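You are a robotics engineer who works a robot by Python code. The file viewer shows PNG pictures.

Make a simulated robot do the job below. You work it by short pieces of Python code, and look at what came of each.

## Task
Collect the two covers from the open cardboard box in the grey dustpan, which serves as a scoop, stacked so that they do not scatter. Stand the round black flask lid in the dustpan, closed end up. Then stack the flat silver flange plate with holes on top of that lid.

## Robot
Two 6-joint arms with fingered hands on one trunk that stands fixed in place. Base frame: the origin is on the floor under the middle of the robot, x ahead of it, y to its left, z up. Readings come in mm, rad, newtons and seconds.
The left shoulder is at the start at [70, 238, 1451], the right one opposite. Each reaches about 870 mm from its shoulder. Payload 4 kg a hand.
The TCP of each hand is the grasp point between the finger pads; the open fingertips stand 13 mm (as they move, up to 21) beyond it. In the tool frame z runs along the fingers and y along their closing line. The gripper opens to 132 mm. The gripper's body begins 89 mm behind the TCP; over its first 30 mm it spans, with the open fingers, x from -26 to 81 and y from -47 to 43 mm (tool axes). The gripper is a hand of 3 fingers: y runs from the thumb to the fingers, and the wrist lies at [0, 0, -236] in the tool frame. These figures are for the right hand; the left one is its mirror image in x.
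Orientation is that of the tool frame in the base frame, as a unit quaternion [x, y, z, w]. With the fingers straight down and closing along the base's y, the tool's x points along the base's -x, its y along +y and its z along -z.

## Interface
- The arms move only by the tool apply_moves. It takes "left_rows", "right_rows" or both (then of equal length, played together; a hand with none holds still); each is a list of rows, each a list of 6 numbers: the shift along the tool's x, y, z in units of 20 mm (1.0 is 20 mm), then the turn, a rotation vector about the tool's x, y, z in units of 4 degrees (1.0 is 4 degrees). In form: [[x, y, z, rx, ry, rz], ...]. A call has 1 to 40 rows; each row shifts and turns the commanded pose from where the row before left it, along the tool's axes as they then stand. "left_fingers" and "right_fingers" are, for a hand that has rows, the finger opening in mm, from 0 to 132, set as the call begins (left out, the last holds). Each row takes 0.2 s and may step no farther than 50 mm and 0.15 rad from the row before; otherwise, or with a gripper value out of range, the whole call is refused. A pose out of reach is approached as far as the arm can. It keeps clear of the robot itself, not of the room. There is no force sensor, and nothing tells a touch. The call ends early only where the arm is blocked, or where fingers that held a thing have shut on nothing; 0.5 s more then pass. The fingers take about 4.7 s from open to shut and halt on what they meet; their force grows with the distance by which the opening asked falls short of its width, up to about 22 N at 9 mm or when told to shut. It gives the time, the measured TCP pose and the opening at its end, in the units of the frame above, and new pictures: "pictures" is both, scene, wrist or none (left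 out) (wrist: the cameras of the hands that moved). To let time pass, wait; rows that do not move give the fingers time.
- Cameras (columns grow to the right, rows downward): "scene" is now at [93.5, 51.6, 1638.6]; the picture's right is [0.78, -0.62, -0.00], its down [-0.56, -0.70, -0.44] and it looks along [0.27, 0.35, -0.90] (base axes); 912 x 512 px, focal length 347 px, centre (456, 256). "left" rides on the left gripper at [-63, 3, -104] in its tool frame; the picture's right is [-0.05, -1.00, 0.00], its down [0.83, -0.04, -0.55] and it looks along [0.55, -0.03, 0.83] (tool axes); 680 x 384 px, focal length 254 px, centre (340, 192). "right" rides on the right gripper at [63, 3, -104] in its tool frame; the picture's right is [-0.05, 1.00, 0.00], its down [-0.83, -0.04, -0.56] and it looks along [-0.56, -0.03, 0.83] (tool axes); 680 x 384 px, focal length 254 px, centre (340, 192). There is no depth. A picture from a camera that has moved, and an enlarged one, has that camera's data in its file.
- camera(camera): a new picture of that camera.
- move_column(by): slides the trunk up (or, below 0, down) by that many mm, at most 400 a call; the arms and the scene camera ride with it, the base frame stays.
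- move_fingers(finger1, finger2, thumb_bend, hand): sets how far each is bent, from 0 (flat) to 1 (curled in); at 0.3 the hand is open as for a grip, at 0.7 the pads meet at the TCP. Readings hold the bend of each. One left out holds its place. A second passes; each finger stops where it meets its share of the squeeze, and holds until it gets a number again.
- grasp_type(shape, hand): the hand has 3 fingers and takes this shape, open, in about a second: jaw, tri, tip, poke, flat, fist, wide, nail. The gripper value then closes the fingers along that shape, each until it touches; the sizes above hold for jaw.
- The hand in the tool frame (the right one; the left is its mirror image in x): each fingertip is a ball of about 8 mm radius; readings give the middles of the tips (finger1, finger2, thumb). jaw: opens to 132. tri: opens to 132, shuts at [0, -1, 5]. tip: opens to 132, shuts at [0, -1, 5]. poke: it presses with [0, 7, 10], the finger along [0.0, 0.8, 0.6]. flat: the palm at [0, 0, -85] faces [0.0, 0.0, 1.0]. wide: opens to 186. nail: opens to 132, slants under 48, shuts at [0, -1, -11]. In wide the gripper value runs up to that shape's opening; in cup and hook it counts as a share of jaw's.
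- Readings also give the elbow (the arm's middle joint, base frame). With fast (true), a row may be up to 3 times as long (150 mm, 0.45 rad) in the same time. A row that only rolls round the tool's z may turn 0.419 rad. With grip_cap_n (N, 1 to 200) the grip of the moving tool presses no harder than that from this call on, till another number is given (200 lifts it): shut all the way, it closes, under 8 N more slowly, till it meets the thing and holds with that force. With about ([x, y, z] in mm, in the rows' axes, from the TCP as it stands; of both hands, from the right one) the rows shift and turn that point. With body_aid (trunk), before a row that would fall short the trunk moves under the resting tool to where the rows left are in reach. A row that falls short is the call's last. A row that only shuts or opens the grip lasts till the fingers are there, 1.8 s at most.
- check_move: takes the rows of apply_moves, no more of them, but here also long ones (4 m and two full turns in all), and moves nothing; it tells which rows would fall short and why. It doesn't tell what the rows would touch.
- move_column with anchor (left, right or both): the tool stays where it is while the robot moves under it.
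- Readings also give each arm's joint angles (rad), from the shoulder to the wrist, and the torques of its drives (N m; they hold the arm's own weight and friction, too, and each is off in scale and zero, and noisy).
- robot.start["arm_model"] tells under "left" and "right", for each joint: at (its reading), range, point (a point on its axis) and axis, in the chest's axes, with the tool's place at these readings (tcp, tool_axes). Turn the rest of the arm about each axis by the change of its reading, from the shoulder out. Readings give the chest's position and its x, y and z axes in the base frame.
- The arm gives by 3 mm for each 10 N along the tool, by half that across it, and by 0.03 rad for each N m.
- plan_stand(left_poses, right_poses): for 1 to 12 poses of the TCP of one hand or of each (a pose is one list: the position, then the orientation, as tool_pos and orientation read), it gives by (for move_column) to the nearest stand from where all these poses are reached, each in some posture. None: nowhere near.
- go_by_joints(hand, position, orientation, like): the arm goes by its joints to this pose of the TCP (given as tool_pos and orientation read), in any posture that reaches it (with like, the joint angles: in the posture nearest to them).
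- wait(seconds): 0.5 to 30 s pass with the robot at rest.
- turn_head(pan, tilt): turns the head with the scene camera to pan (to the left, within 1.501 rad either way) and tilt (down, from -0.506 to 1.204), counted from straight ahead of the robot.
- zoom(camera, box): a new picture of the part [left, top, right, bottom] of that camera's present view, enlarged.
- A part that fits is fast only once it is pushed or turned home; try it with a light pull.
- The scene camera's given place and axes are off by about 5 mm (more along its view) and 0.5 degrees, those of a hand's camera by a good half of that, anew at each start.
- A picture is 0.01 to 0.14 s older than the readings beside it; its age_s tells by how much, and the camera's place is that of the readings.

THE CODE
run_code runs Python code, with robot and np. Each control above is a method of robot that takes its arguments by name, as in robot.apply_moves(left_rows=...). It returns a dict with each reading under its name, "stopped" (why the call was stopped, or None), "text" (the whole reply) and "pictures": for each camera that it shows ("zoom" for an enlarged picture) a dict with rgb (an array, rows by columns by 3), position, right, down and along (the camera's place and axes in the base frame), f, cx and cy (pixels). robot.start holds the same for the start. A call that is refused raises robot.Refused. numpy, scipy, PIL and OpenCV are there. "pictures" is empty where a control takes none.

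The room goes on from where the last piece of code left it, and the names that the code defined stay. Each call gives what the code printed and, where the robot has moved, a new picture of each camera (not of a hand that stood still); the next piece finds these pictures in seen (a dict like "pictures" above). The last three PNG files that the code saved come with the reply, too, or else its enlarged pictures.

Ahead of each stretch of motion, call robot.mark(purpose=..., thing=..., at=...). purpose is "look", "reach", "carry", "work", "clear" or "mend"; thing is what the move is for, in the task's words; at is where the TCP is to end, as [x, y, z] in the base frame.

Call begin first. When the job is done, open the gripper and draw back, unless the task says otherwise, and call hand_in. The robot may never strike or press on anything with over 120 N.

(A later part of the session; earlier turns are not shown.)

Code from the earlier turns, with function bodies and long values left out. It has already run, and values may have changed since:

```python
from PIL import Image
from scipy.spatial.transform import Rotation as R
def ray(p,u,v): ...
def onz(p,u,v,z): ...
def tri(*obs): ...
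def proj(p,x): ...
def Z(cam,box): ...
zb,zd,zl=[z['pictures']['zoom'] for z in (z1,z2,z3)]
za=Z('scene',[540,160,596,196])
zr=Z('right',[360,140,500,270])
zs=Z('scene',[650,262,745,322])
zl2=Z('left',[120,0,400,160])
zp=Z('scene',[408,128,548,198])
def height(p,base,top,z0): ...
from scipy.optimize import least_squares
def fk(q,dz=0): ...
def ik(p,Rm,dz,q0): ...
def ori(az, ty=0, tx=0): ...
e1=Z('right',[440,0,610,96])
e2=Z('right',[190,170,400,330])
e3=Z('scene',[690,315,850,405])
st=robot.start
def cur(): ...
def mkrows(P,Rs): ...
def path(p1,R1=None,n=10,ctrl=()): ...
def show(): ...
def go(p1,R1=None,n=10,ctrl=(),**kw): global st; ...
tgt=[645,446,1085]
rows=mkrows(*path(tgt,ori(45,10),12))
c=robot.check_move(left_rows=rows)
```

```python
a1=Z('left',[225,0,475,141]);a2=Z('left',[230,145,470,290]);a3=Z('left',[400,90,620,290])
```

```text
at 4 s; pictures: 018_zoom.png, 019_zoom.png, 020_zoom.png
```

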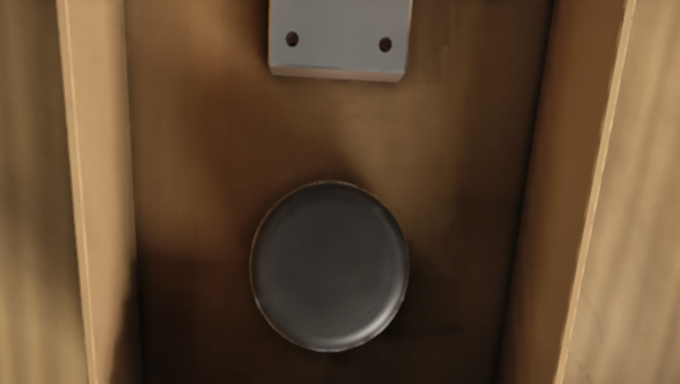

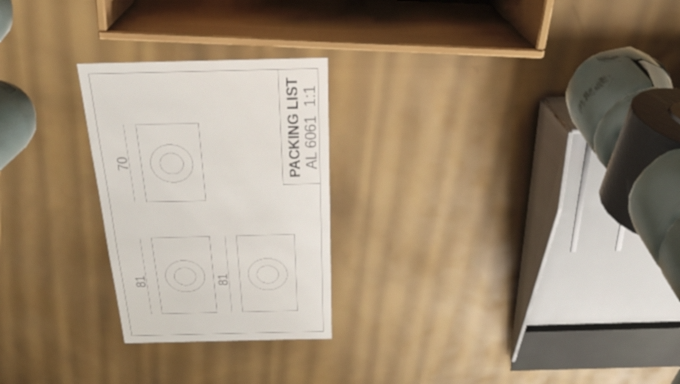

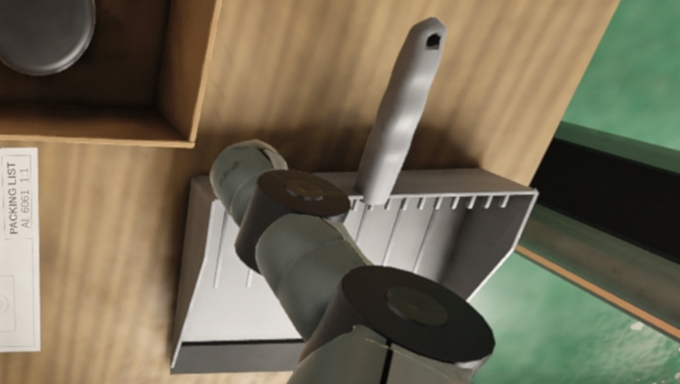

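```python
OBS={
'paperNL':[('s',zp,59,340),('l',zl2,156,75),('l',a2,331.5,339)],
'paperNR':[('s',zp,523,354),('l',a2,327.5,57.5)],
'paperFR':[('s',zp,520,106),('l',a2,77,64)],
'lipcorner':[('l',zl2,329,289),('l',a2,511,370.5)],
'lipinner':[('l',zl2,372,241),('l',a2,527,325)],
'rib1a':[('l',zl2,473,197),('l',a2,573,252)],
'rib2a':[('l',zl2,510,235),('l',a2,619,250)],
'rib1b':[('s',zd,389,231),('l',zl2,575,72)],
'rib2b':[('s',zd,388,272),('l',zl2,613,116)],
'pancorner':[('l',zl,491,242),('l',a3,538,191)],
'hole':[('s',zd,626,322),('l',a3,433,41)],
'plH1':[('s',za,290,153),('l',a1,292,39)],
'plH2':[('s',za,295,311),('l',a1,385,45)],
'rimNL':[('s',zp,620,402),('l',a2,544,52)],
'rimFL':[('s',zp,633,36),('l',a2,99,33)],
}
for i,(a,b) in enumerate([((255,342),(435,110)),((474,363),(325,190)),((695,385),(230,260)),((432,164),(399,255)),((646,184),(304,316))]):
    OBS['sp%d'%i]=[('s',zs,*a),('r',zr,*b)]
def corr(p,e):
    B=np.c_[p['right'],p['down'],p['along']];B2=B@R.from_rotvec(np.radians(e[3:])).as_matrix()
    q=dict(p);q['position']=p['position']+B@e[:3];q['right'],q['down'],q['along']=B2.T;return q
def BA(OBS):
    names=list(OBS);x0=np.r_[np.zeros(18),np.concatenate([tri(*[o[1:] for o in OBS[n]])[0] for n in names])]
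    sig=np.r_[4,4,7,.4,.4,.4,[2.5,2.5,4,.3,.3,.3]*2]
    def f(x):
        E=dict(zip('slr',x[:18].reshape(3,6)));X=x[18:].reshape(-1,3);r=list(x[:18]/sig)
        for n,xx in zip(names,X):
            for c,p,u,v in OBS[n]:
                r+=list((proj(corr(p,E[c]),xx)-[u,v])/p['f']/(0.001 if c=='s' else 0.002))
        pz=[xx[2] for n,xx in zip(names,X) if n.startswith('paper')]
        r+=list((np.array(pz)-np.mean(pz))/0.3)
        return np.array(r)
    s=least_squares(f,x0);E=dict(zip('slr',s.x[:18].reshape(3,6)));X=dict(zip(names,s.x[18:].reshape(-1,3)))
    print('cost',2*s.cost,len(s.fun)-len(x0),E)
    for n in names: print(n,X[n],'raw',tri(*[o[1:] for o in OBS[n]]))
    return E,X
E,X=BA({k:v for k,v in OBS.items() if not k.startswith('sp')})
_=BA(OBS)
```

```text
cost 14.26081558601388 20 {'s': array([-0.42,  3.45, -3.61, -0.5 ,  0.22,  0.35]), 'l': array([ 2.21,  2.5 ,  0.72, -0.03,  0.11,  0.2 ]), 'r': array([-0.,  0.,  0., -0., -0., -0.])}
paperNL [413.47 629.85 821.22] raw (array([416.44, 633.78, 824.76]), [6.9, 2.3, 4.9])
paperNR [572.4  492.11 821.17] raw (array([575.85, 496.91, 827.81]), [6.0, 6.0])
paperFR [669.28 604.22 821.17] raw (array([671.65, 609.54, 826.52]), [6.7, 6.7])
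lipcorner [300.74 553.04 820.53] raw (array([301.99, 555.63, 817.06]), [1.7, 1.7])
lipinner [334.32 519.68 828.26] raw (array([335.72, 521.77, 824.52]), [3.0, 3.0])
rib1a [361.47 460.24 825.02] raw (array([363.18, 462.38, 820.94]), [1.3, 1.3])
rib2a [340.74 437.45 823.7 ] raw (array([342.18, 439.24, 819.18]), [1.9, 1.9])
rib1b [426.18 405.46 824.  ] raw (array([427.68, 411.08, 837.66]), [1.5, 1.5])
rib2b [406.75 382.77 823.61] raw (array([408.92, 389.08, 836.06]), [1.7, 1.7])
pancorner [305.74 228.55 867.71] raw (array([306.55, 227.49, 861.67]), [1.5, 1.5])
hole [470.77 247.73 879.42] raw (array([477.12, 254.93, 884.77]), [4.2, 4.2])
plH1 [728.12 374.56 845.02] raw (array([726.99, 380.64, 860.3 ]), [4.5, 4.5])
plH2 [699.58 346.27 845.42] raw (array([700.09, 353.12, 858.98]), [4.3, 4.3])
rimNL [532.7  400.79 912.14] raw (array([537.19, 405.99, 918.  ]), [5.2, 5.2])
rimFL [672.59 543.43 907.98] raw (array([674.41, 548.05, 914.49]), [7.0, 7.0])
cost 14.798256216536792 25 {'s': array([-0.84,  3.39, -4.39, -0.5 ,  0.24,  0.35]), 'l': array([ 2.08,  2.55,  0.39, -0.03,  0.1 ,  0.21]), 'r': array([ 0.45, -0.33,  0.54,  0.06,  0.03, -0.03])}
paperNL [413.61 630.09 821.41] raw (array([416.44, 633.78, 824.76]), [6.9, 2.3, 4.9])
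paperNR [572.55 492.24 821.35] raw (array([575.85, 496.91, 827.81]), [6.0, 6.0])
paperFR [669.5  604.38 821.36] raw (array([671.65, 609.54, 826.52]), [6.7, 6.7])
lipcorner [300.87 553.25 820.78] raw (array([301.99, 555.63, 817.06]), [1.7, 1.7])
lipinner [334.44 519.88 828.51] raw (array([335.72, 521.77, 824.52]), [3.0, 3.0])
rib1a [361.58 460.42 825.25] raw (array([363.18, 462.38, 820.94]), [1.3, 1.3])
rib2a [340.83 437.63 823.93] raw (array([342.18, 439.24, 819.18]), [1.9, 1.9])
rib1b [426.28 405.61 824.03] raw (array([427.68, 411.08, 837.66]), [1.5, 1.5])
rib2b [406.83 382.91 823.62] raw (array([408.92, 389.08, 836.06]), [1.7, 1.7])
pancorner [305.76 228.67 867.9 ] raw (array([306.55, 227.49, 861.67]), [1.5, 1.5])
hole [470.82 247.77 879.56] raw (array([477.12, 254.93, 884.77]), [4.2, 4.2])
plH1 [728.29 374.61 845.31] raw (array([726.99, 380.64, 860.3 ]), [4.5, 4.5])
plH2 [699.75 346.32 845.68] raw (array([700.09, 353.12, 858.98]), [4.3, 4.3])
rimNL [532.81 400.89 912.36] raw (array([537.19, 405.99, 918.  ]), [5.2, 5.2])
rimFL [672.78 543.53 908.28] raw (array([674.41, 548.05, 914.49]), [7.0, 7.0])
sp0 [659.86 -78.86 843.77] raw (array([676.09, -68.03, 825.8 ]), [3.9, 3.9])
sp1 [ 703.34 -121.53  842.41] raw (array([ 726.38, -112.01,  818.21]), [3.1, 3.1])
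sp2 [ 746.37 -164.35  841.94] raw (array([ 778.68, -157.47,  810.08]), [1.8, 1.8])
sp3 [745.41 -78.67 843.56] raw (array([768.54, -67.25, 822.28]), [1.7, 1.7])
sp4 [ 788.71 -121.43  842.32] raw (array([ 819.14, -111.81,  815.86]), [0.9, 0.9])
at 4 s; pictures: none, as the robot has not moved
```

```python
E,X=_
import cv2
def lidpts(c,z0,h,r0,r1,f=6):
    th=np.linspace(0,2*np.pi,120,endpoint=False);out=[]
    prof=[(r0,0)]+[(r1-f+f*np.cos(a),h-f+f*np.sin(a)) for a in np.linspace(0,np.pi/2,6)]
    for r,z in prof: out+= [[c[0]+r*np.cos(t),c[1]+r*np.sin(t),z0+z] for t in th]
    return np.array(out)
def projN(p,Xs):
    d=np.array(Xs,float)-p['position'];w=d@p['along']
    return np.c_[p['cx']+p['f']*(d@p['right'])/w,p['cy']+p['f']*(d@p['down'])/w]
from scipy.spatial import ConvexHull
def sd(p,Xs,q):
    H=ConvexHull(projN(p,Xs));return (np.c_[q,np.ones(len(q))]@H.equations.T).max(1)
zpc=corr(zp,E['s']);a1c=corr(a1,E['l'])
q1=np.array([(775,203),(730,215),(830,222),(859,275),(700,248),(684,298),(670,350),(690,402),(836,375),(815,406),(848,325)],float)
q2=np.array([(250,265),(329,180),(409,262),(327,352),(272,208),(386,207),(272,325),(385,328)],float)
f=lambda x: np.r_[sd(zpc,lidpts(x[:2],824,*x[2:]),q1),sd(a1c,lidpts(x[:2],824,*x[2:]),q2)]
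s=least_squares(f,[655,435,60,37,35],diff_step=1e-3);print(s.x,s.fun);lid=s.x
zac=corr(za,E['s'])
print('plate',[onz(zac,*q,845) for q in [(247,347),(649,383),(634,146),(242,114),(443,244)]],height(zac,(617,444),(649,383),824))
print([onz(a1c,*q,845) for q in [(268,65),(405,72)]])
zbc=corr(zb,E['s']);print('rim',[onz(zbc,*q,910) for q in [(201,343),(690,388),(662,105),(214,69)]])
zlc=corr(zl,E['l']);print('midrib',[onz(zlc,*q,824) for q in [(288,219),(360,145)]])
```

```text
[649.74 424.01  64.81  37.67  34.44] [ 0.53 -1.32  0.15  0.55 -0.83 -0.56 -1.06  2.44  0.19 -1.38  0.11  0.88
  0.8  -0.58  0.94 -0.53 -0.8   0.23  0.53]
plate [array([686.41, 346.44, 845.  ]), array([741.89, 290.09, 845.  ]), array([784.  , 332.08, 845.  ]), array([728.07, 388.08, 845.  ]), array([735.52, 339.46, 845.  ])] (array([742.69, 290.3 , 824.  ]), array([742.66, 290.38, 844.05]))
[array([728.46, 388.73, 845.  ]), array([686.3 , 346.03, 845.  ])]
rim [array([533.54, 402.71, 910.  ]), array([713.09, 219.57, 910.  ]), array([853.19, 360.16, 910.  ]), array([672.02, 543.13, 910.  ])]
midrib [array([301.82, 390.94, 824.  ]), array([365.99, 338.3 , 824.  ])]
at 4 s; pictures: none, as the robot has not moved
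```

```python
robot.mark(purpose='reach',thing='round black flask lid',at=[649,425,868])
st=robot.move_column(by=-160);show()
p=robot.camera(camera='left')['pictures']['left'];P2=p
def overlay(p,sets,name,sc=2):
    im=cv2.resize(np.ascontiguousarray(p['rgb']),None,fx=sc,fy=sc,interpolation=cv2.INTER_CUBIC)
    im=(255*(im/255.)**0.7).astype(np.uint8)
    for Xs,hull in sets:
        q=projN(p,Xs)
        if hull:q=q[ConvexHull(q).vertices]
        for u,v in q: cv2.circle(im,(int(round(u*sc)),int(round(v*sc))),1 if hull else 3,(0,255,0),-1)
    Image.fromarray(im).save(name)
overlay(corr(p,E['l']),[(lidpts(lid[:2],824,*lid[2:]),True)],'o.png')
```

```text
stopped None
time 6.2
left_tool_pos [642.4, 447.7, 929.3]
left_orientation [0.381, 0.92, -0.032, 0.081]
left_gripper_width 100.3
left_bend [0.39, 0.39, 0.4]
left_fingertips [[-11.8, 58.6, 6.2], [12.6, 58.9, 6.0], [-0.2, -60.2, 3.8]]
left_joint angles [0.871, 0.447, 0.0, 0.86, 0.442, -1.682, 0.518]
left_joint torques [15.63, 5.14, 0.15, 5.5, 0.17, 0.1, -0.05]
chest position [3.5, 0.9, 1291.3]
right_tool_pos [543.2, -237.1, 872.7]
at 6 s; pictures: scene, right, left, o.png
```

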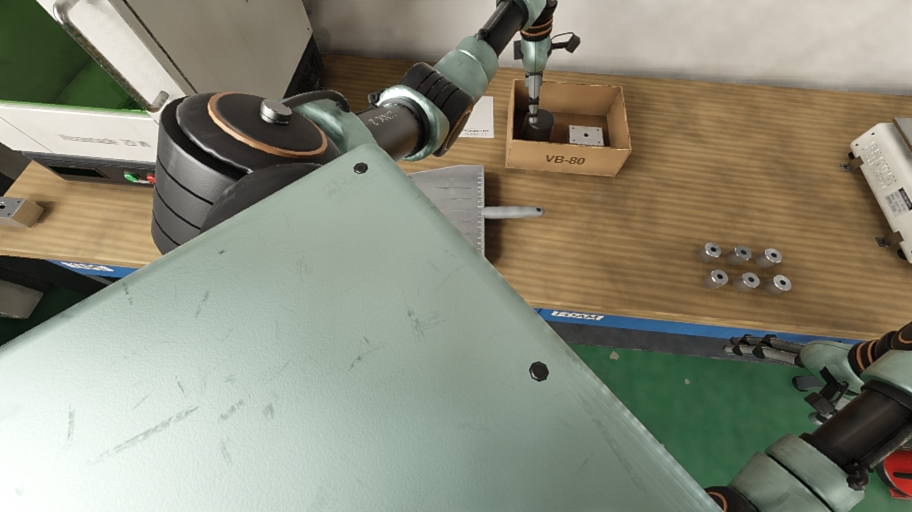

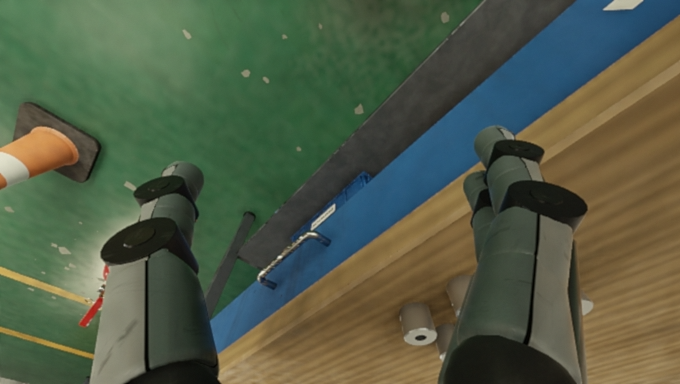

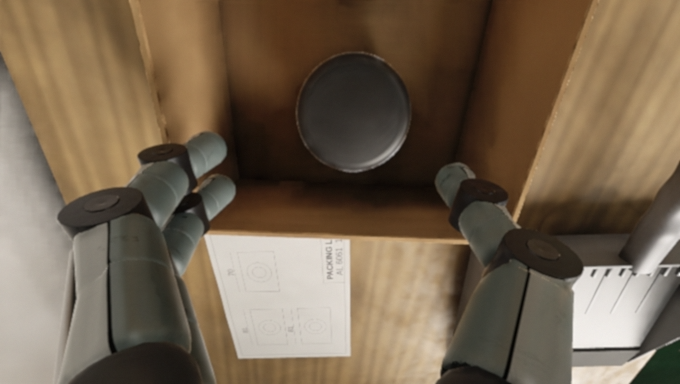

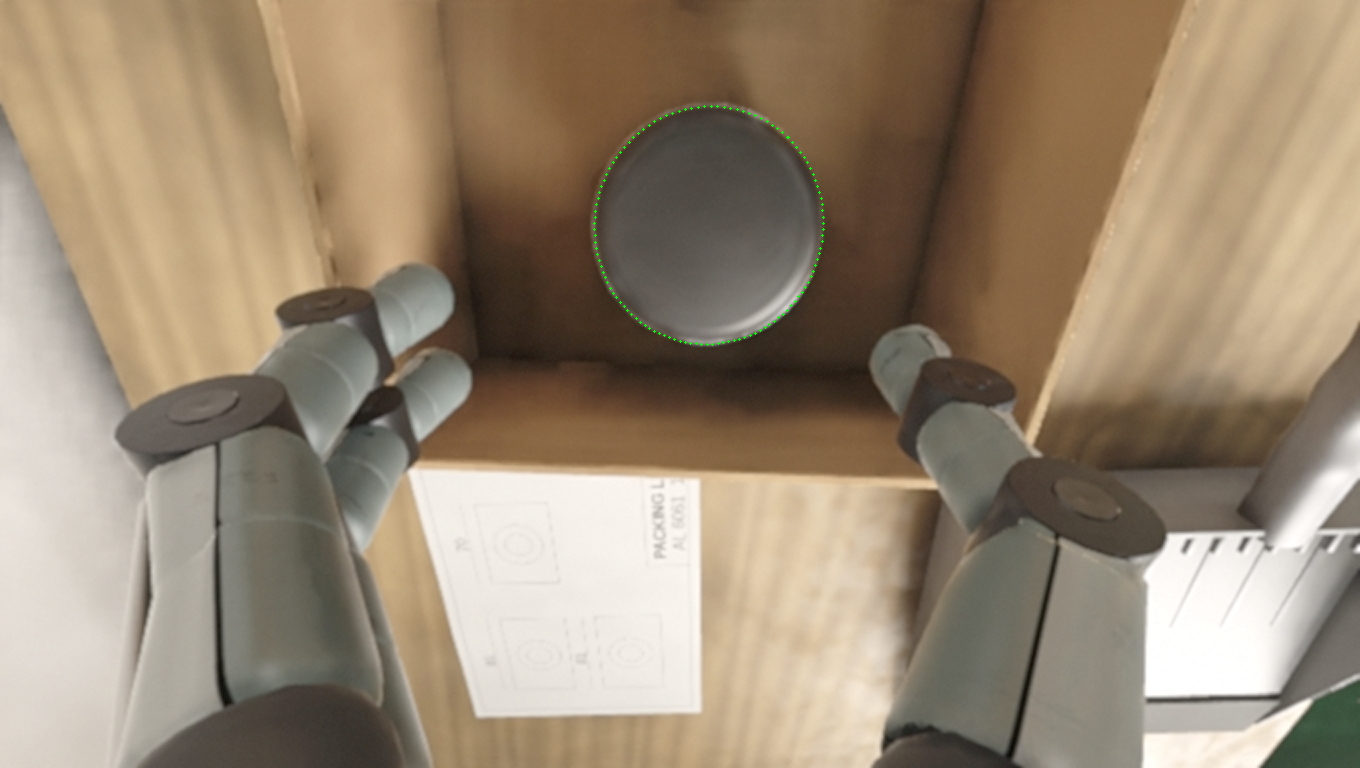

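```python
S2=seen['scene'];R2=seen['right']
zs2=Z('scene',[555,113,619,153])
g=[649.8,425.2,867]
c=robot.check_move(left_rows=mkrows(*path(g,ori(45,10),7,ctrl=[[649.8,425.2,910]])));print(c['text'])
if c['text'].startswith('every row'):
    go(g,ori(45,10),7,ctrl=[[649.8,425.2,910]])
    if st['stopped'] is None and np.linalg.norm(cur()[0]-g)<4:
        st=robot.apply_moves(left_rows=[[0]*6]*2,left_fingers=0,grip_cap_n=15,pictures='both');show()
```

```text
every row is in reach
left fingertips at the last pose, as now bent (base frame): [[701.0, 456.0, 861.0], [684.0, 473.0, 857.0], [608.0, 381.0, 861.0]]
stopped None
time 7.8
left_tool_pos [649.7, 423.2, 863.1]
left_orientation [0.382, 0.92, -0.035, 0.08]
left_gripper_width 100.3
left_bend [0.39, 0.39, 0.4]
left_fingertips [[-11.8, 58.6, 6.2], [12.6, 58.9, 6.0], [-0.2, -60.2, 3.8]]
left_joint angles [0.871, 0.377, 0.0, 0.688, 0.394, -1.511, 0.494]
left_joint torques [16.3, 4.58, 0.37, 6.08, 0.1, 0.05, -0.01]
chest position [3.8, 0.9, 1291.3]
right_tool_pos [544.2, -237.6, 870.6]
at 8 s; pictures: scene, left, 024_zoom.png
```

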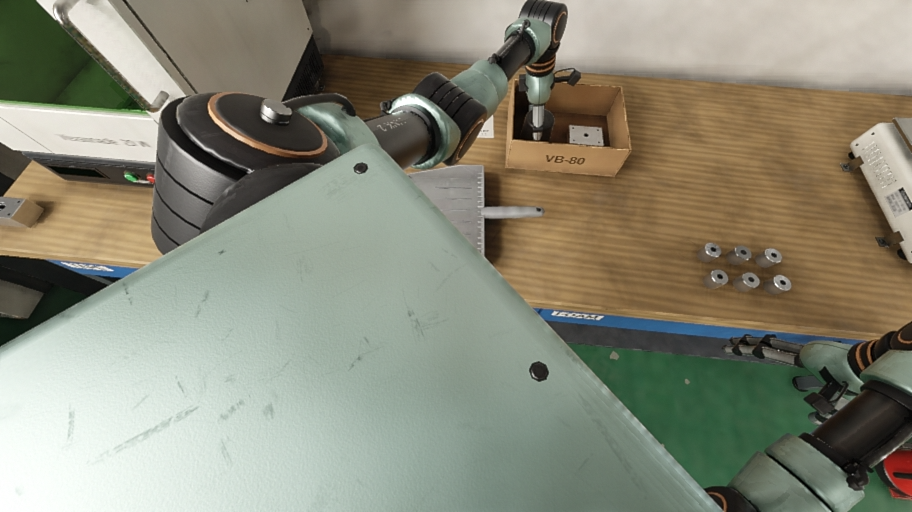

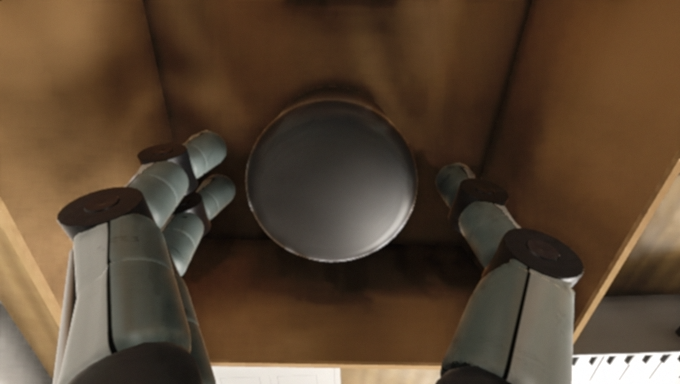

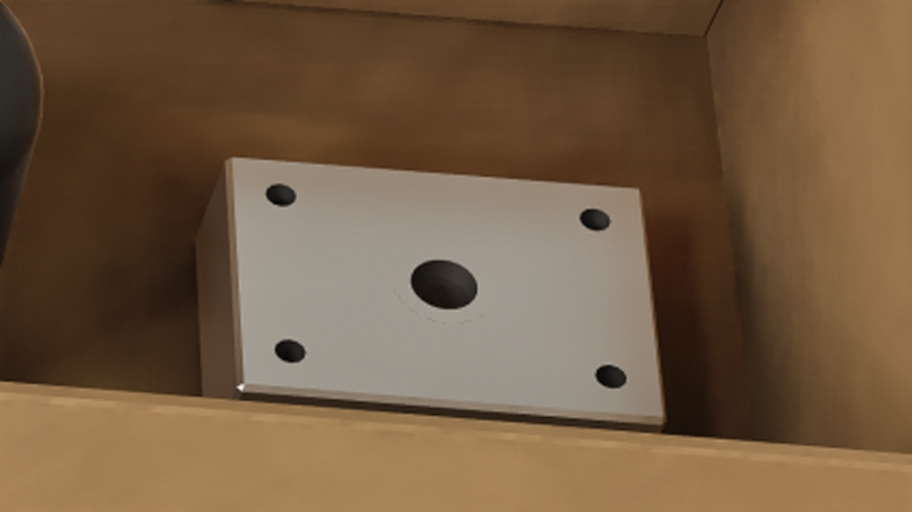

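```python
P3=seen['left']
st=robot.apply_moves(left_rows=[[0]*6],left_fingers=0,grip_cap_n=15,pictures='both');show()
overlay(corr(st['pictures']['left'],E['l']),[(lidpts(lid[:2],824,*lid[2:]),True)],'o.png')
```

```text
stopped None
time 10.3
left_tool_pos [650.0, 423.3, 863.5]
left_orientation [0.382, 0.92, -0.035, 0.081]
left_gripper_width 65.2
left_bend [0.51, 0.52, 0.49]
left_fingertips [[-11.8, 39.1, 5.4], [12.3, 38.0, 5.2], [-0.2, -44.1, 3.7]]
left_joint angles [0.871, 0.377, 0.0, 0.691, 0.394, -1.511, 0.496]
left_joint torques [16.27, 4.83, 0.29, 5.63, 0.18, 0.0, -0.01]
chest position [3.8, 0.9, 1291.3]
right_tool_pos [544.2, -237.6, 870.5]
at 10 s; pictures: scene, left, o.png
```

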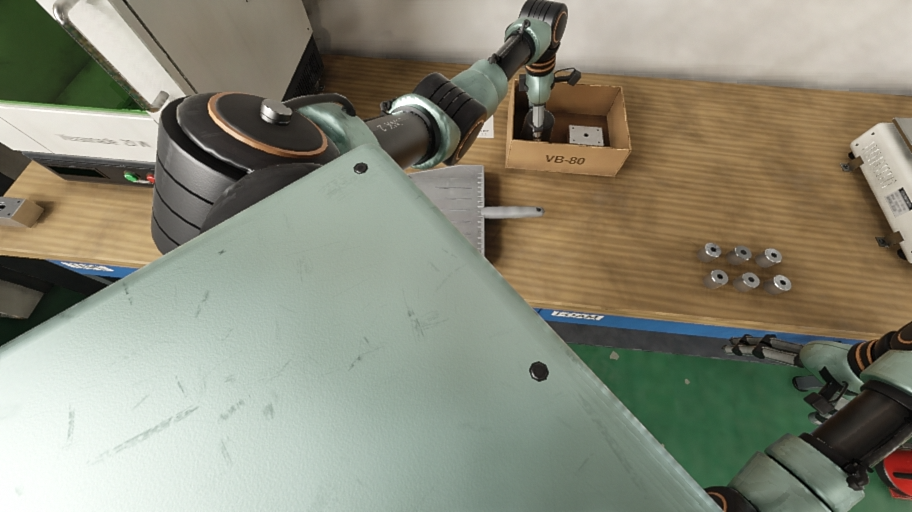

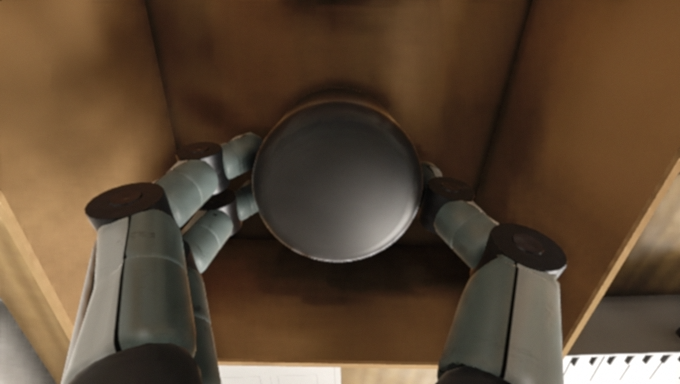

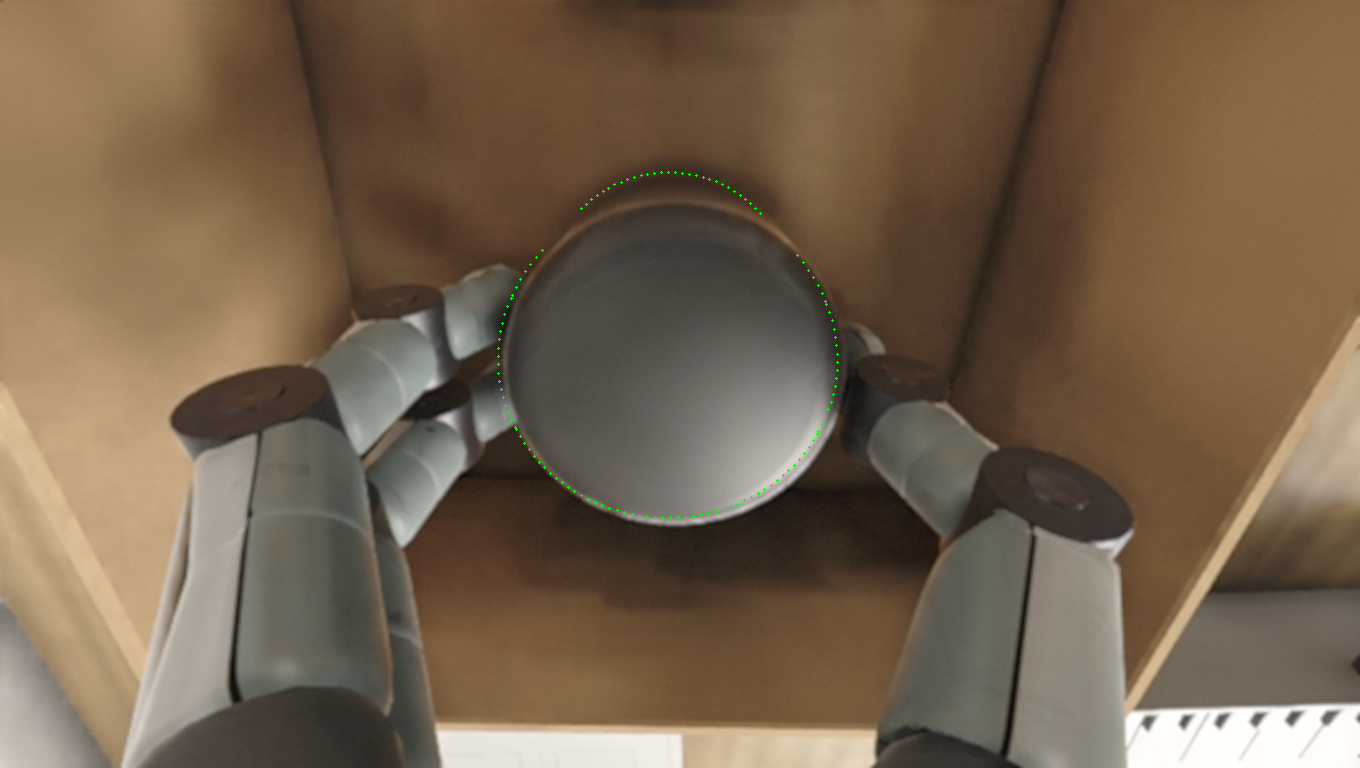

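```python
pg,Rg=cur()
robot.mark(purpose='carry',thing='round black flask lid',at=[333,368,864])
st=robot.move_column(by=130);show()
st['left_tool_pos']=list(pg+[0,0,130])
t1=[333,368,900]
if st['left_gripper_width']>55:
    ctrl=[[480,395,995],[333,368,975]]
    c=robot.check_move(left_rows=mkrows(*path(t1,Rg,16,ctrl)));print(c['text'])
    if c['text'].startswith('every row'): go(t1,Rg,16,ctrl,pictures='both')
```

```text
stopped None
time 12.4
left_tool_pos [650.8, 424.5, 994.1]
left_orientation [0.382, 0.92, -0.035, 0.081]
left_gripper_width 65.2
left_bend [0.51, 0.52, 0.49]
left_fingertips [[-11.8, 39.1, 5.4], [12.3, 38.0, 5.2], [-0.2, -44.1, 3.7]]
left_joint angles [0.866, 0.379, 0.0, 0.7, 0.396, -1.515, 0.497]
left_joint torques [15.93, 5.51, 0.17, 6.16, 0.25, -0.07, 0.05]
chest position [5.0, 1.2, 1419.8]
right_tool_pos [544.8, -236.8, 998.9]
every row is in reach
left fingertips at the last pose, as now bent (base frame): [[370.0, 388.0, 899.0], [352.0, 403.0, 895.0], [303.0, 337.0, 898.0]]
stopped None
time 15.9
left_tool_pos [332.8, 368.4, 902.5]
left_orientation [0.381, 0.921, -0.033, 0.08]
left_gripper_width 65.2
left_bend [0.51, 0.52, 0.49]
left_fingertips [[-11.8, 39.1, 5.4], [12.3, 38.0, 5.2], [-0.2, -44.1, 3.7]]
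left_joint angles [-0.445, 0.789, 0.0, 1.977, 0.791, -1.274, 1.054]
left_joint torques [2.79, 8.19, 0.19, 4.55, 0.01, 0.15, 0.01]
chest position [2.5, 1.8, 1420.4]
right_tool_pos [543.8, -236.7, 1001.1]
at 16 s; pictures: scene, right, left
```

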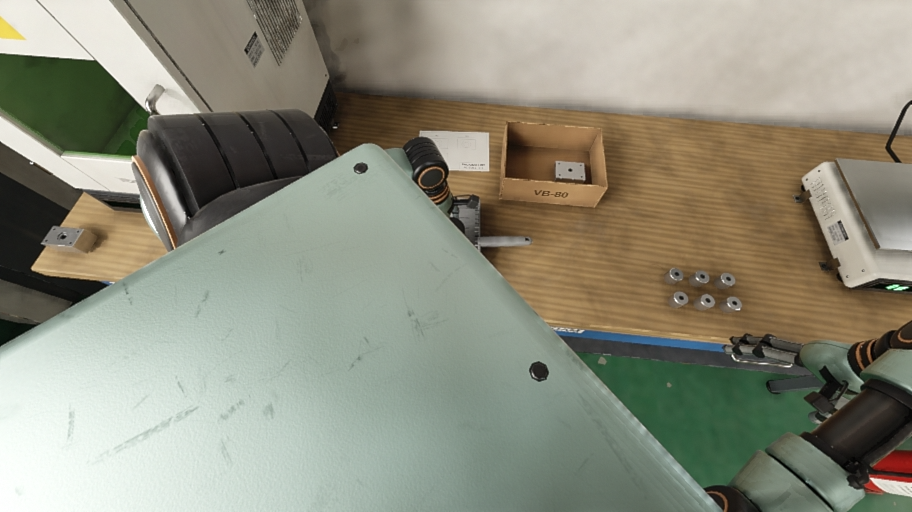

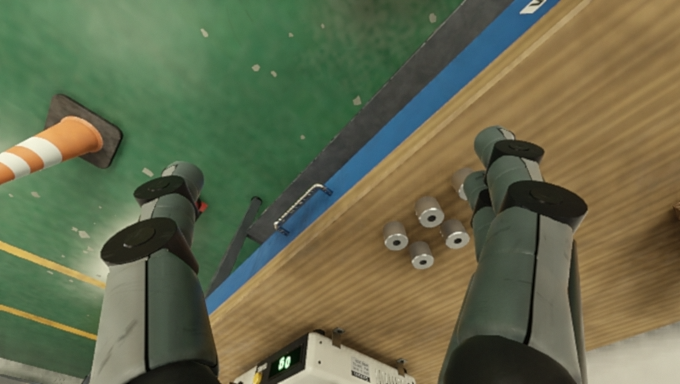

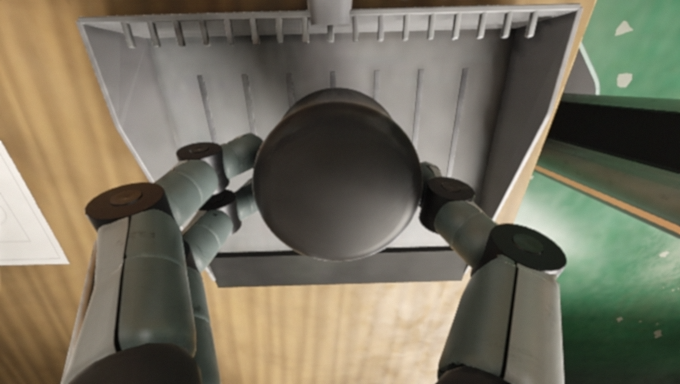

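```python
P4=st['pictures']['left']
OBS['rib1b'].append(('l',P4,199.5,75.5));OBS['rib2b'].append(('l',P4,244.5,74))
OBS['rib4b']=[('l',zl,360,145),('l',P4,332.5,71)];OBS['rib7b']=[('l',zl,425,220),('l',P4,465,68.5)]
OBS['paperNL'] += [('l',P4,68,264),('l',P2,350.5,356)]
OBS['pancorner'].append(('l',P4,582,5));OBS['lipcorner'].append(('l',P4,216,287.5))
OBS['plH1'].append(('s',zs2,281,195));OBS['plH2'].append(('s',zs2,290,350))
E,X=BA(OBS)
overlay(corr(P4,E['l']),[(lidpts(cur()[0][:2]+[-1.5,-0.5],cur()[0][2]-39.5,*lid[2:]),True)],'o.png')
```

```text
cost 32.26354469129695 43 {'s': array([-1.34,  2.2 , -1.24, -0.43,  0.46,  0.63]), 'l': array([ 2.66,  0.52, -2.17,  0.05,  0.08,  0.62]), 'r': array([ 0.36, -0.04,  0.38,  0.02,  0.03,  0.  ])}
paperNL [418.61 626.97 825.08] raw (array([416.77, 633.13, 823.1 ]), [8.4, 1.4, 3.3, 1.5, 4.4])
paperNR [575.07 488.99 825.  ] raw (array([575.85, 496.91, 827.81]), [6.0, 6.0])
paperFR [672.19 599.74 825.01] raw (array([671.65, 609.54, 826.52]), [6.7, 6.7])
lipcorner [307.96 550.34 826.88] raw (array([306.64, 553.79, 823.73]), [2.6, 2.4, 1.5])
lipinner [339.89 517.64 833.58] raw (array([335.72, 521.77, 824.52]), [3.0, 3.0])
rib1a [366.33 458.67 830.47] raw (array([363.18, 462.38, 820.94]), [1.3, 1.3])
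rib2a [345.71 436.24 829.34] raw (array([342.18, 439.24, 819.18]), [1.9, 1.9])
rib1b [429.53 404.33 826.12] raw (array([428.23, 409.56, 833.47]), [4.0, 0.6, 4.2])
rib2b [409.85 381.56 824.92] raw (array([409.04, 387.08, 833.8 ]), [3.8, 1.2, 4.3])
pancorner [309.21 229.68 872.92] raw (array([308.87, 228.59, 864.22]), [2.3, 1.2, 1.3])
hole [472.02 246.49 882.99] raw (array([477.12, 254.93, 884.77]), [4.2, 4.2])
plH1 [729.32 370.99 848.35] raw (array([726.82, 381.45, 857.87]), [3.6, 5.7, 2.6])
plH2 [700.71 342.99 848.76] raw (array([699.7 , 353.78, 856.94]), [3.3, 5.4, 2.5])
rimNL [534.81 398.63 915.11] raw (array([537.19, 405.99, 918.  ]), [5.2, 5.2])
rimFL [675.16 539.65 911.02] raw (array([674.41, 548.05, 914.49]), [7.0, 7.0])
sp0 [659.62 -79.56 845.3 ] raw (array([676.09, -68.03, 825.8 ]), [3.9, 3.9])
sp1 [ 702.53 -122.27  844.36] raw (array([ 726.38, -112.01,  818.21]), [3.1, 3.1])
sp2 [ 744.67 -165.02  844.56] raw (array([ 778.68, -157.47,  810.08]), [1.8, 1.8])
sp3 [744.28 -79.79 845.86] raw (array([768.54, -67.25, 822.28]), [1.7, 1.7])
sp4 [ 786.75 -122.53  845.17] raw (array([ 819.14, -111.81,  815.86]), [0.9, 0.9])
rib4b [370.05 336.12 825.4 ] raw (array([370.59, 340.7 , 824.8 ]), [2.3, 2.3])
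rib7b [311.13 269.57 829.68] raw (array([314.77, 276.16, 834.72]), [1.6, 1.6])
at 16 s; pictures: o.png
```

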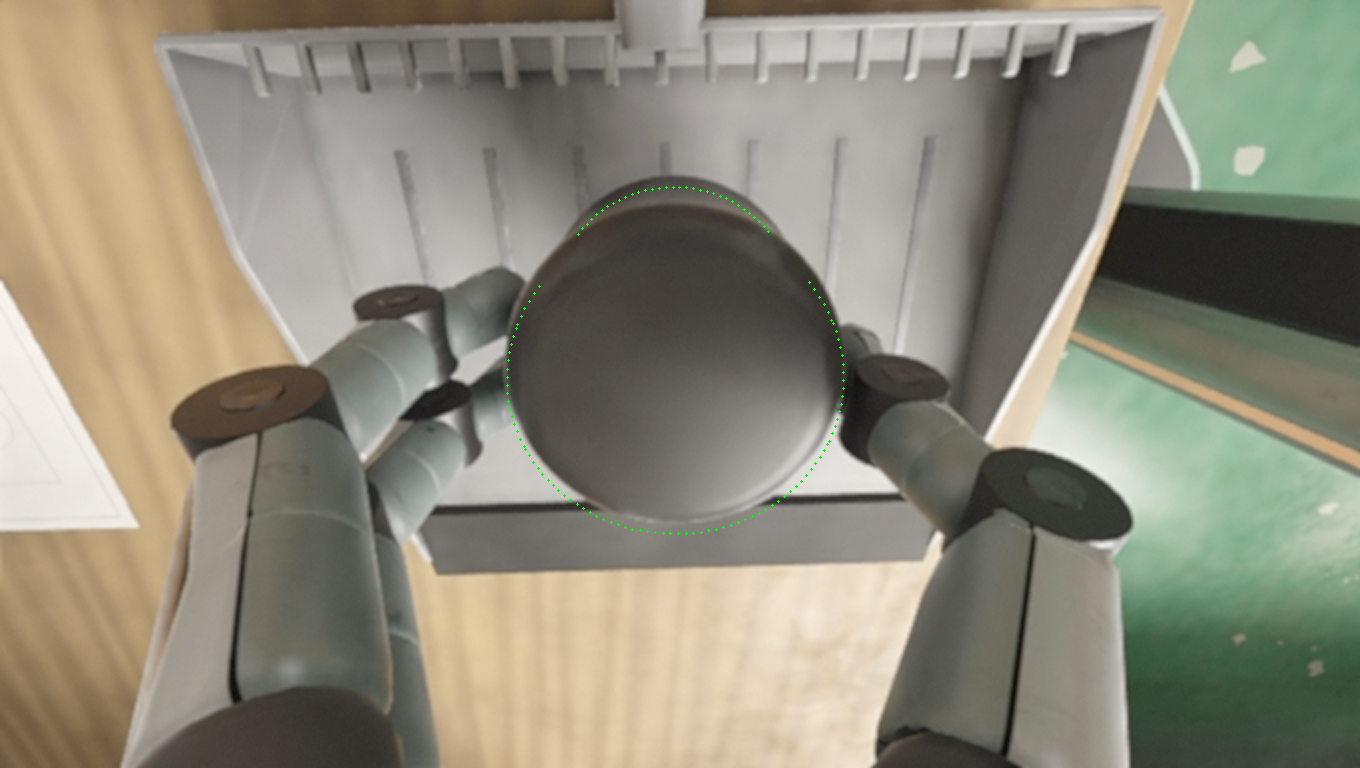

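```python
p,Rm=cur()
go(p+[1,-1,-39],None,8,pictures='wrist')
P5=st['pictures']['left']
```

```text
stopped None
time 17.6
left_tool_pos [332.8, 365.7, 864.7]
left_orientation [0.381, 0.921, -0.034, 0.08]
left_gripper_width 65.2
left_bend [0.51, 0.52, 0.49]
left_fingertips [[-11.8, 38.7, 4.9], [12.3, 38.0, 5.2], [-0.2, -44.1, 3.7]]
left_joint angles [-0.403, 0.656, 0.0, 1.864, 0.71, -1.26, 0.939]
left_joint torques [2.4, 6.62, 0.31, 3.48, -0.01, 0.22, -0.04]
chest position [2.2, 1.6, 1420.5]
right_tool_pos [543.6, -236.9, 1001.3]
at 18 s; pictures: scene, left
```

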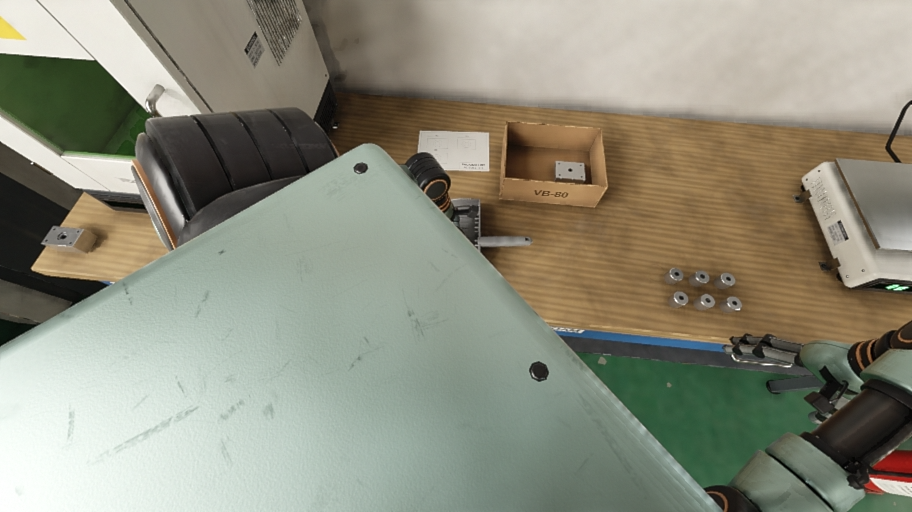

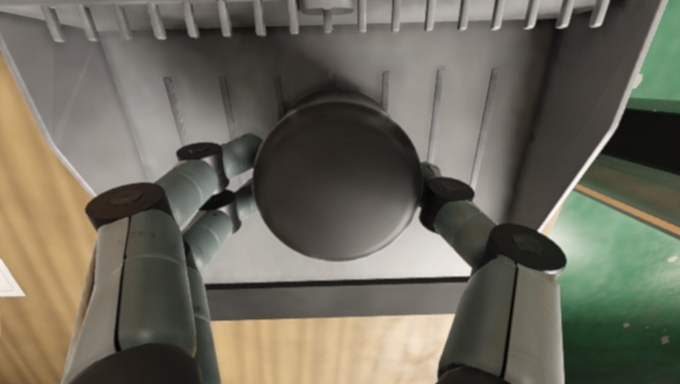

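```python
pl,Rl=cur()
robot.mark(purpose='clear',thing='round black flask lid',at=[333,366,865])
st=robot.apply_moves(left_rows=[[0]*6],left_fingers=92,pictures='wrist');show()
P6=st['pictures']['left'];st6=st
for ty,tx in ((12,3),(15,4),(17,4),(19,5)):
    Rm=ori(45,ty,tx)
    r=robot.plan_stand(left_poses=[[735.,339.,841.]+list(map(float,R.from_matrix(Rm).as_quat()))]);print(ty,tx,r['text'][:200])
    for dz in (-30,-300,-330):
        for p in ([690,355,965],[735,339,841]):
            q,e=ik(np.array(p,float),Rm,dz,np.array([1,0.4,0.9,0.4,-1.5,0.5]));print('   ',dz,p,q,round(e,1))
```

```text
stopped None
time 19.2
left_tool_pos [333.4, 366.9, 862.8]
left_orientation [0.381, 0.921, -0.034, 0.08]
left_gripper_width 88.1
left_bend [0.42, 0.42, 0.44]
left_fingertips [[-11.4, 54.2, 4.3], [11.4, 52.8, 4.5], [-0.3, -54.6, 3.8]]
left_joint angles [-0.405, 0.653, 0.0, 1.859, 0.707, -1.257, 0.937]
left_joint torques [2.41, 8.22, 0.12, 4.74, 0.07, 0.05, 0.0]
chest position [2.4, 1.7, 1420.4]
right_tool_pos [543.7, -236.9, 1001.1]
12 3 by: None
    -30 [690, 355, 965] [ 1.    0.23  0.39  0.28 -1.25  0.52] 0.0
    -30 [735, 339, 841] [ 0.94  0.17  0.19  0.28 -0.86  0.51] 73.7
    -300 [690, 355, 965] [ 1.18  0.27  0.92  0.27 -1.94  0.66] 0.0
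    -300 [735, 339, 841] [ 1.35  0.2   0.19  0.19 -1.38  0.57] 0.7
    -330 [690, 355, 965] [ 1.24  0.27  0.9   0.26 -1.98  0.66] 0.0
    -330 [735, 339, 841] [ 1.31  0.2   0.35  0.2  -1.51  0.59] 0.0
15 4 by: None
    -30 [690, 355, 965] [ 0.9   0.25  0.56  0.34 -1.28  0.53] 0.0
    -30 [735, 339, 841] [ 0.93  0.18  0.19  0.33 -0.83  0.47] 68.3
    -300 [690, 355, 965] [ 1.13  0.29  1.    0.34 -1.93  0.68] 0.0
    -300 [735, 339, 841] [ 1.18  0.22  0.51  0.26 -1.49  0.59] 0.0
    -330 [690, 355, 965] [ 1.19  0.29  0.98  0.32 -1.97  0.68] 0.0
    -330 [735, 339, 841] [ 1.2   0.22  0.57  0.26 -1.57  0.6 ] 0.0
17 4 by: None
    -30 [690, 355, 965] [ 0.87  0.26  0.6   0.39 -1.28  0.52] 0.0
    -30 [735, 339, 841] [ 0.92  0.19  0.19  0.38 -0.81  0.44] 66.4
    -300 [690, 355, 965] [ 1.11  0.31  1.03  0.38 -1.92  0.69] 0.0
    -300 [735, 339, 841] [ 1.14  0.23  0.58  0.31 -1.5   0.59] 0.0
    -330 [690, 355, 965] [ 1.17  0.31  1.01  0.37 -1.96  0.69] 0.0
    -330 [735, 339, 841] [ 1.16  0.24  0.63  0.3  -1.57  0.6 ] 0.0
19 5 by: None
    -30 [690, 355, 965] [ 0.82  0.27  0.68  0.43 -1.27  0.52] 0.0
    -30 [735, 339, 841] [ 0.92  0.19  0.19  0.42 -0.79  0.4 ] 62.6
    -300 [690, 355, 965] [ 1.07  0.33  1.09  0.42 -1.9   0.7 ] 0.0
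    -300 [735, 339, 841] [ 1.08  0.24  0.68  0.34 -1.51  0.59] 0.0
    -330 [690, 355, 965] [ 1.14  0.32  1.07  0.41 -1.95  0.7 ] 0.0
    -330 [735, 339, 841] [ 1.11  0.25  0.72  0.34 -1.58  0.61] 0.0
at 19 s; pictures: scene, left
```

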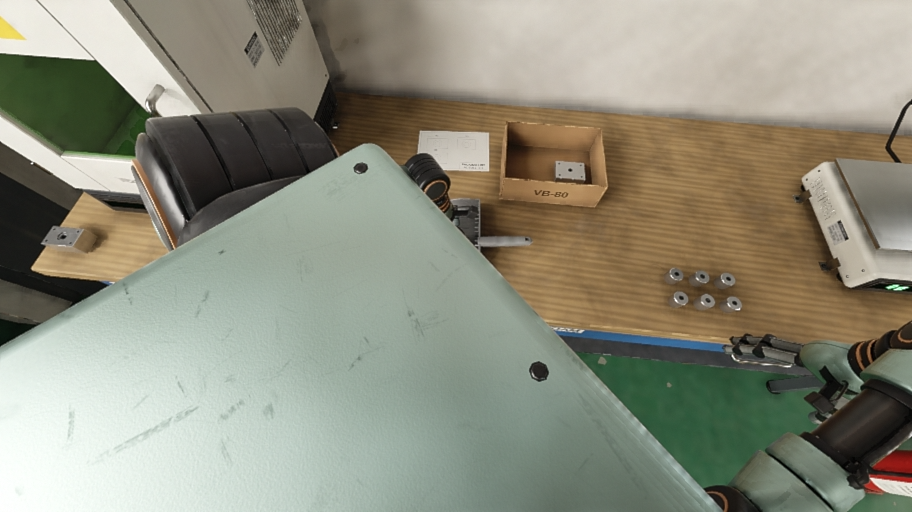

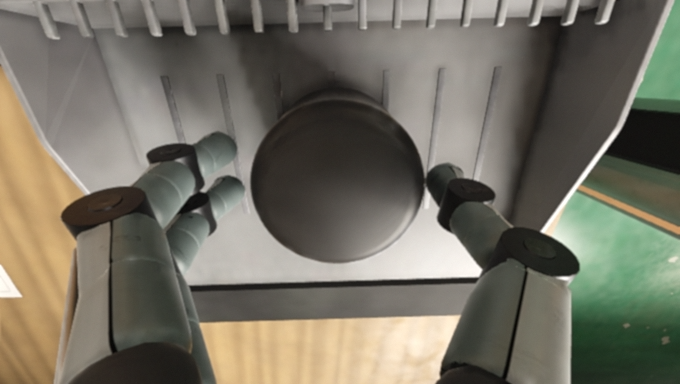

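```python
def Q(Rm): return list(map(float,R.from_matrix(Rm).as_quat()))
for ty,tx in ((17,4),(25,5),(30,8)):
    Rm=ori(45,ty,tx)
    for x in (680,700,715,725,735):
        r=robot.plan_stand(left_poses=[[float(x),339.,841.]+Q(Rm)]);print(ty,tx,x,r['text'][:200])
Rm=ori(45,17,4)
for p in ([690,355,965],[735,339,841+280],[745,339,841+280],[735,339,841]):
    c=robot.check_move(left_rows=mkrows(*path(p,Rm,24,[[333,367,1000],[400,367,1000]])));print(p,c['text'])
```

```text
17 4 680 by: -300.0
17 4 700 by: -300.0
17 4 715 by: -300.0
17 4 725 by: None
17 4 735 by: None
25 5 680 by: -300.0
25 5 700 by: -300.0
25 5 715 by: -300.0
25 5 725 by: -300.0
25 5 735 by: -300.0
30 8 680 by: -300.0
30 8 700 by: -300.0
30 8 715 by: -300.0
30 8 725 by: -300.0
30 8 735 by: -300.0
[690, 355, 965] every row is in reach
left fingertips at the last pose, as now bent (base frame): [[738.0, 384.0, 968.0], [721.0, 400.0, 961.0], [653.0, 316.0, 958.0]]
[735, 339, 1121] every row is in reach
left fingertips at the last pose, as now bent (base frame): [[783.0, 368.0, 1124.0], [766.0, 384.0, 1117.0], [698.0, 300.0, 1114.0]]
[745, 339, 1121] every row is in reach
left fingertips at the last pose, as now bent (base frame): [[793.0, 368.0, 1124.0], [776.0, 384.0, 1117.0], [708.0, 299.0, 1114.0]]
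[735, 339, 841] left hand would fall short: row 21, 22, 23, 24 (row 21: the arm is stretched; short by 33.0 mm and 0.0 rad; the last pose is in reach with the trunk moved by -200.0 mm; with body_aid the robot looks for a place from which the rows are in reach)
left fingertips at the last pose, as now bent (base frame): [[783.0, 368.0, 844.0], [767.0, 384.0, 837.0], [698.0, 299.0, 834.0]]
at 19 s; pictures: scene
```

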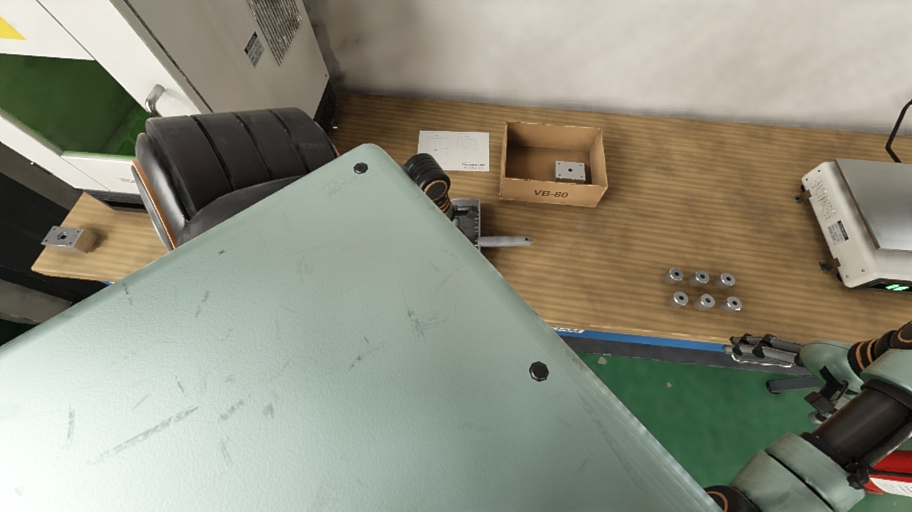

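```python
Rp=ori(45,16,4);t2=[690,352,965];ctrl=[[333,366.5,985],[345,366,975]]
c=robot.check_move(left_rows=mkrows(*path(t2,Rp,18,ctrl)));print(c['text'])
if c['text'].startswith('every row'):
    robot.mark(purpose='reach',thing='flat silver flange plate with holes',at=[735,339,842])
    go(t2,Rp,18,ctrl,pictures='wrist');P7=st['pictures']['left'];st7=st
    a7=Z('left',[200,20,440,170])
    if st['stopped'] is None:
        st=robot.move_column(by=-280,anchor='left');show()
```

```text
every row is in reach
left fingertips at the last pose, as now bent (base frame): [[738.0, 381.0, 968.0], [721.0, 397.0, 961.0], [653.0, 312.0, 958.0]]
stopped None
time 23.4
left_tool_pos [691.5, 351.4, 965.7]
left_orientation [0.385, 0.912, -0.023, 0.141]
left_gripper_width 88.1
left_bend [0.42, 0.42, 0.44]
left_fingertips [[-11.4, 54.2, 4.3], [11.4, 52.8, 4.5], [-0.3, -54.6, 3.8]]
left_joint angles [0.857, 0.253, 0.0, 0.648, 0.37, -1.312, 0.538]
left_joint torques [16.24, 3.6, 0.22, 6.14, 0.14, 0.18, 0.04]
chest position [4.7, -0.3, 1421.0]
right_tool_pos [543.4, -237.1, 1001.1]
stopped None
time 28.0
left_tool_pos [690.0, 350.5, 967.3]
left_orientation [0.384, 0.912, -0.022, 0.142]
left_gripper_width 88.1
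left_bend [0.42, 0.42, 0.44]
left_fingertips [[-11.4, 54.2, 4.3], [11.4, 52.8, 4.5], [-0.3, -54.6, 3.8]]
left_joint angles [1.133, 0.297, 0.0, 1.04, 0.361, -1.957, 0.691]
left_joint torques [17.41, 2.16, 0.34, 5.14, 0.13, 0.18, -0.01]
chest position [3.8, 0.4, 1141.6]
right_tool_pos [545.1, -238.4, 721.0]
at 28 s; pictures: scene, right, left, 064_zoom.png
```

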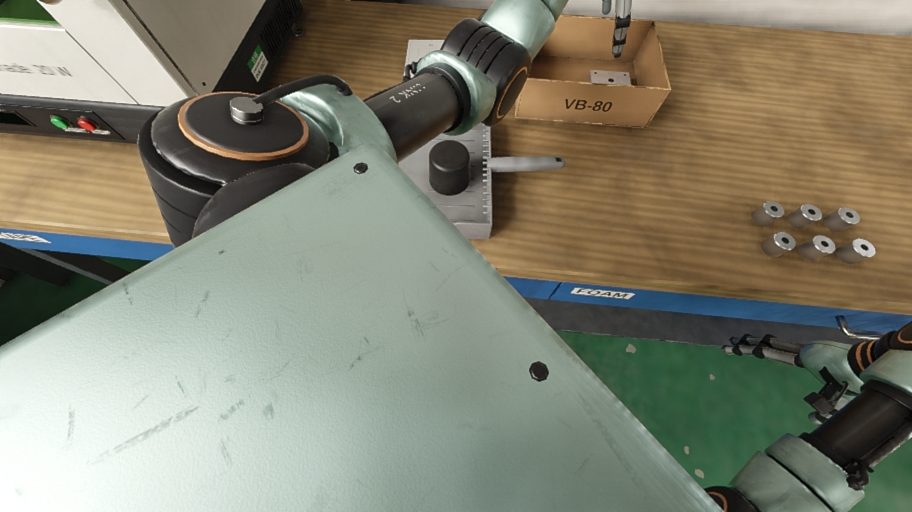

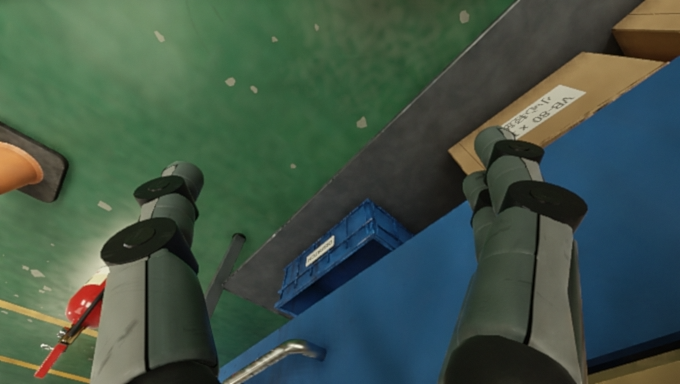

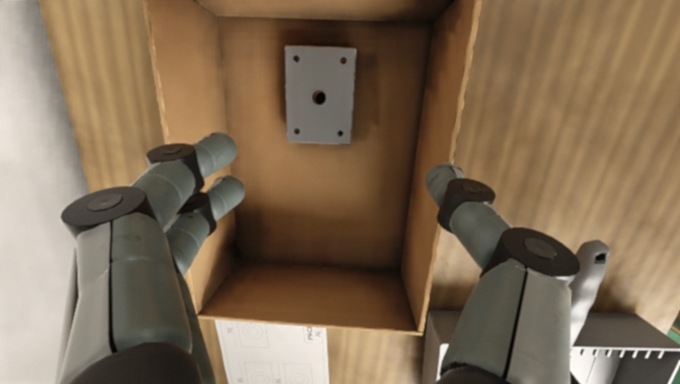

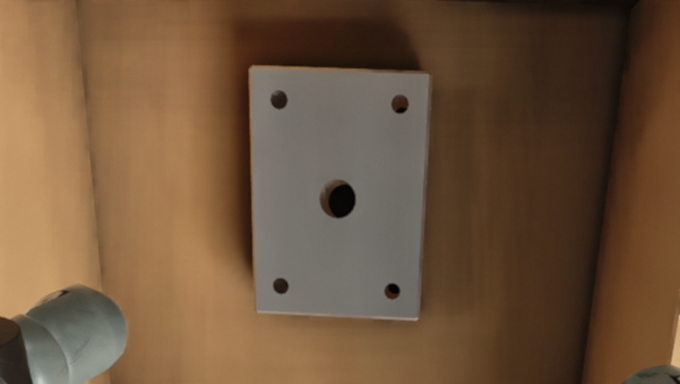

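```python
P8=seen['left'];S8=seen['scene']
a8=Z('left',[200,20,440,170]);s8=Z('scene',[570,40,680,102]);s9=Z('scene',[400,120,570,215])
print(P8['position'],a8['position'],a7['position'])
```

```text
[ 708.6  325.4 1083.8] [ 708.6  325.4 1083.8] [ 708.2  325.4 1082.9]
at 28 s; pictures: 067_zoom.png, 068_zoom.png, 069_zoom.png
```

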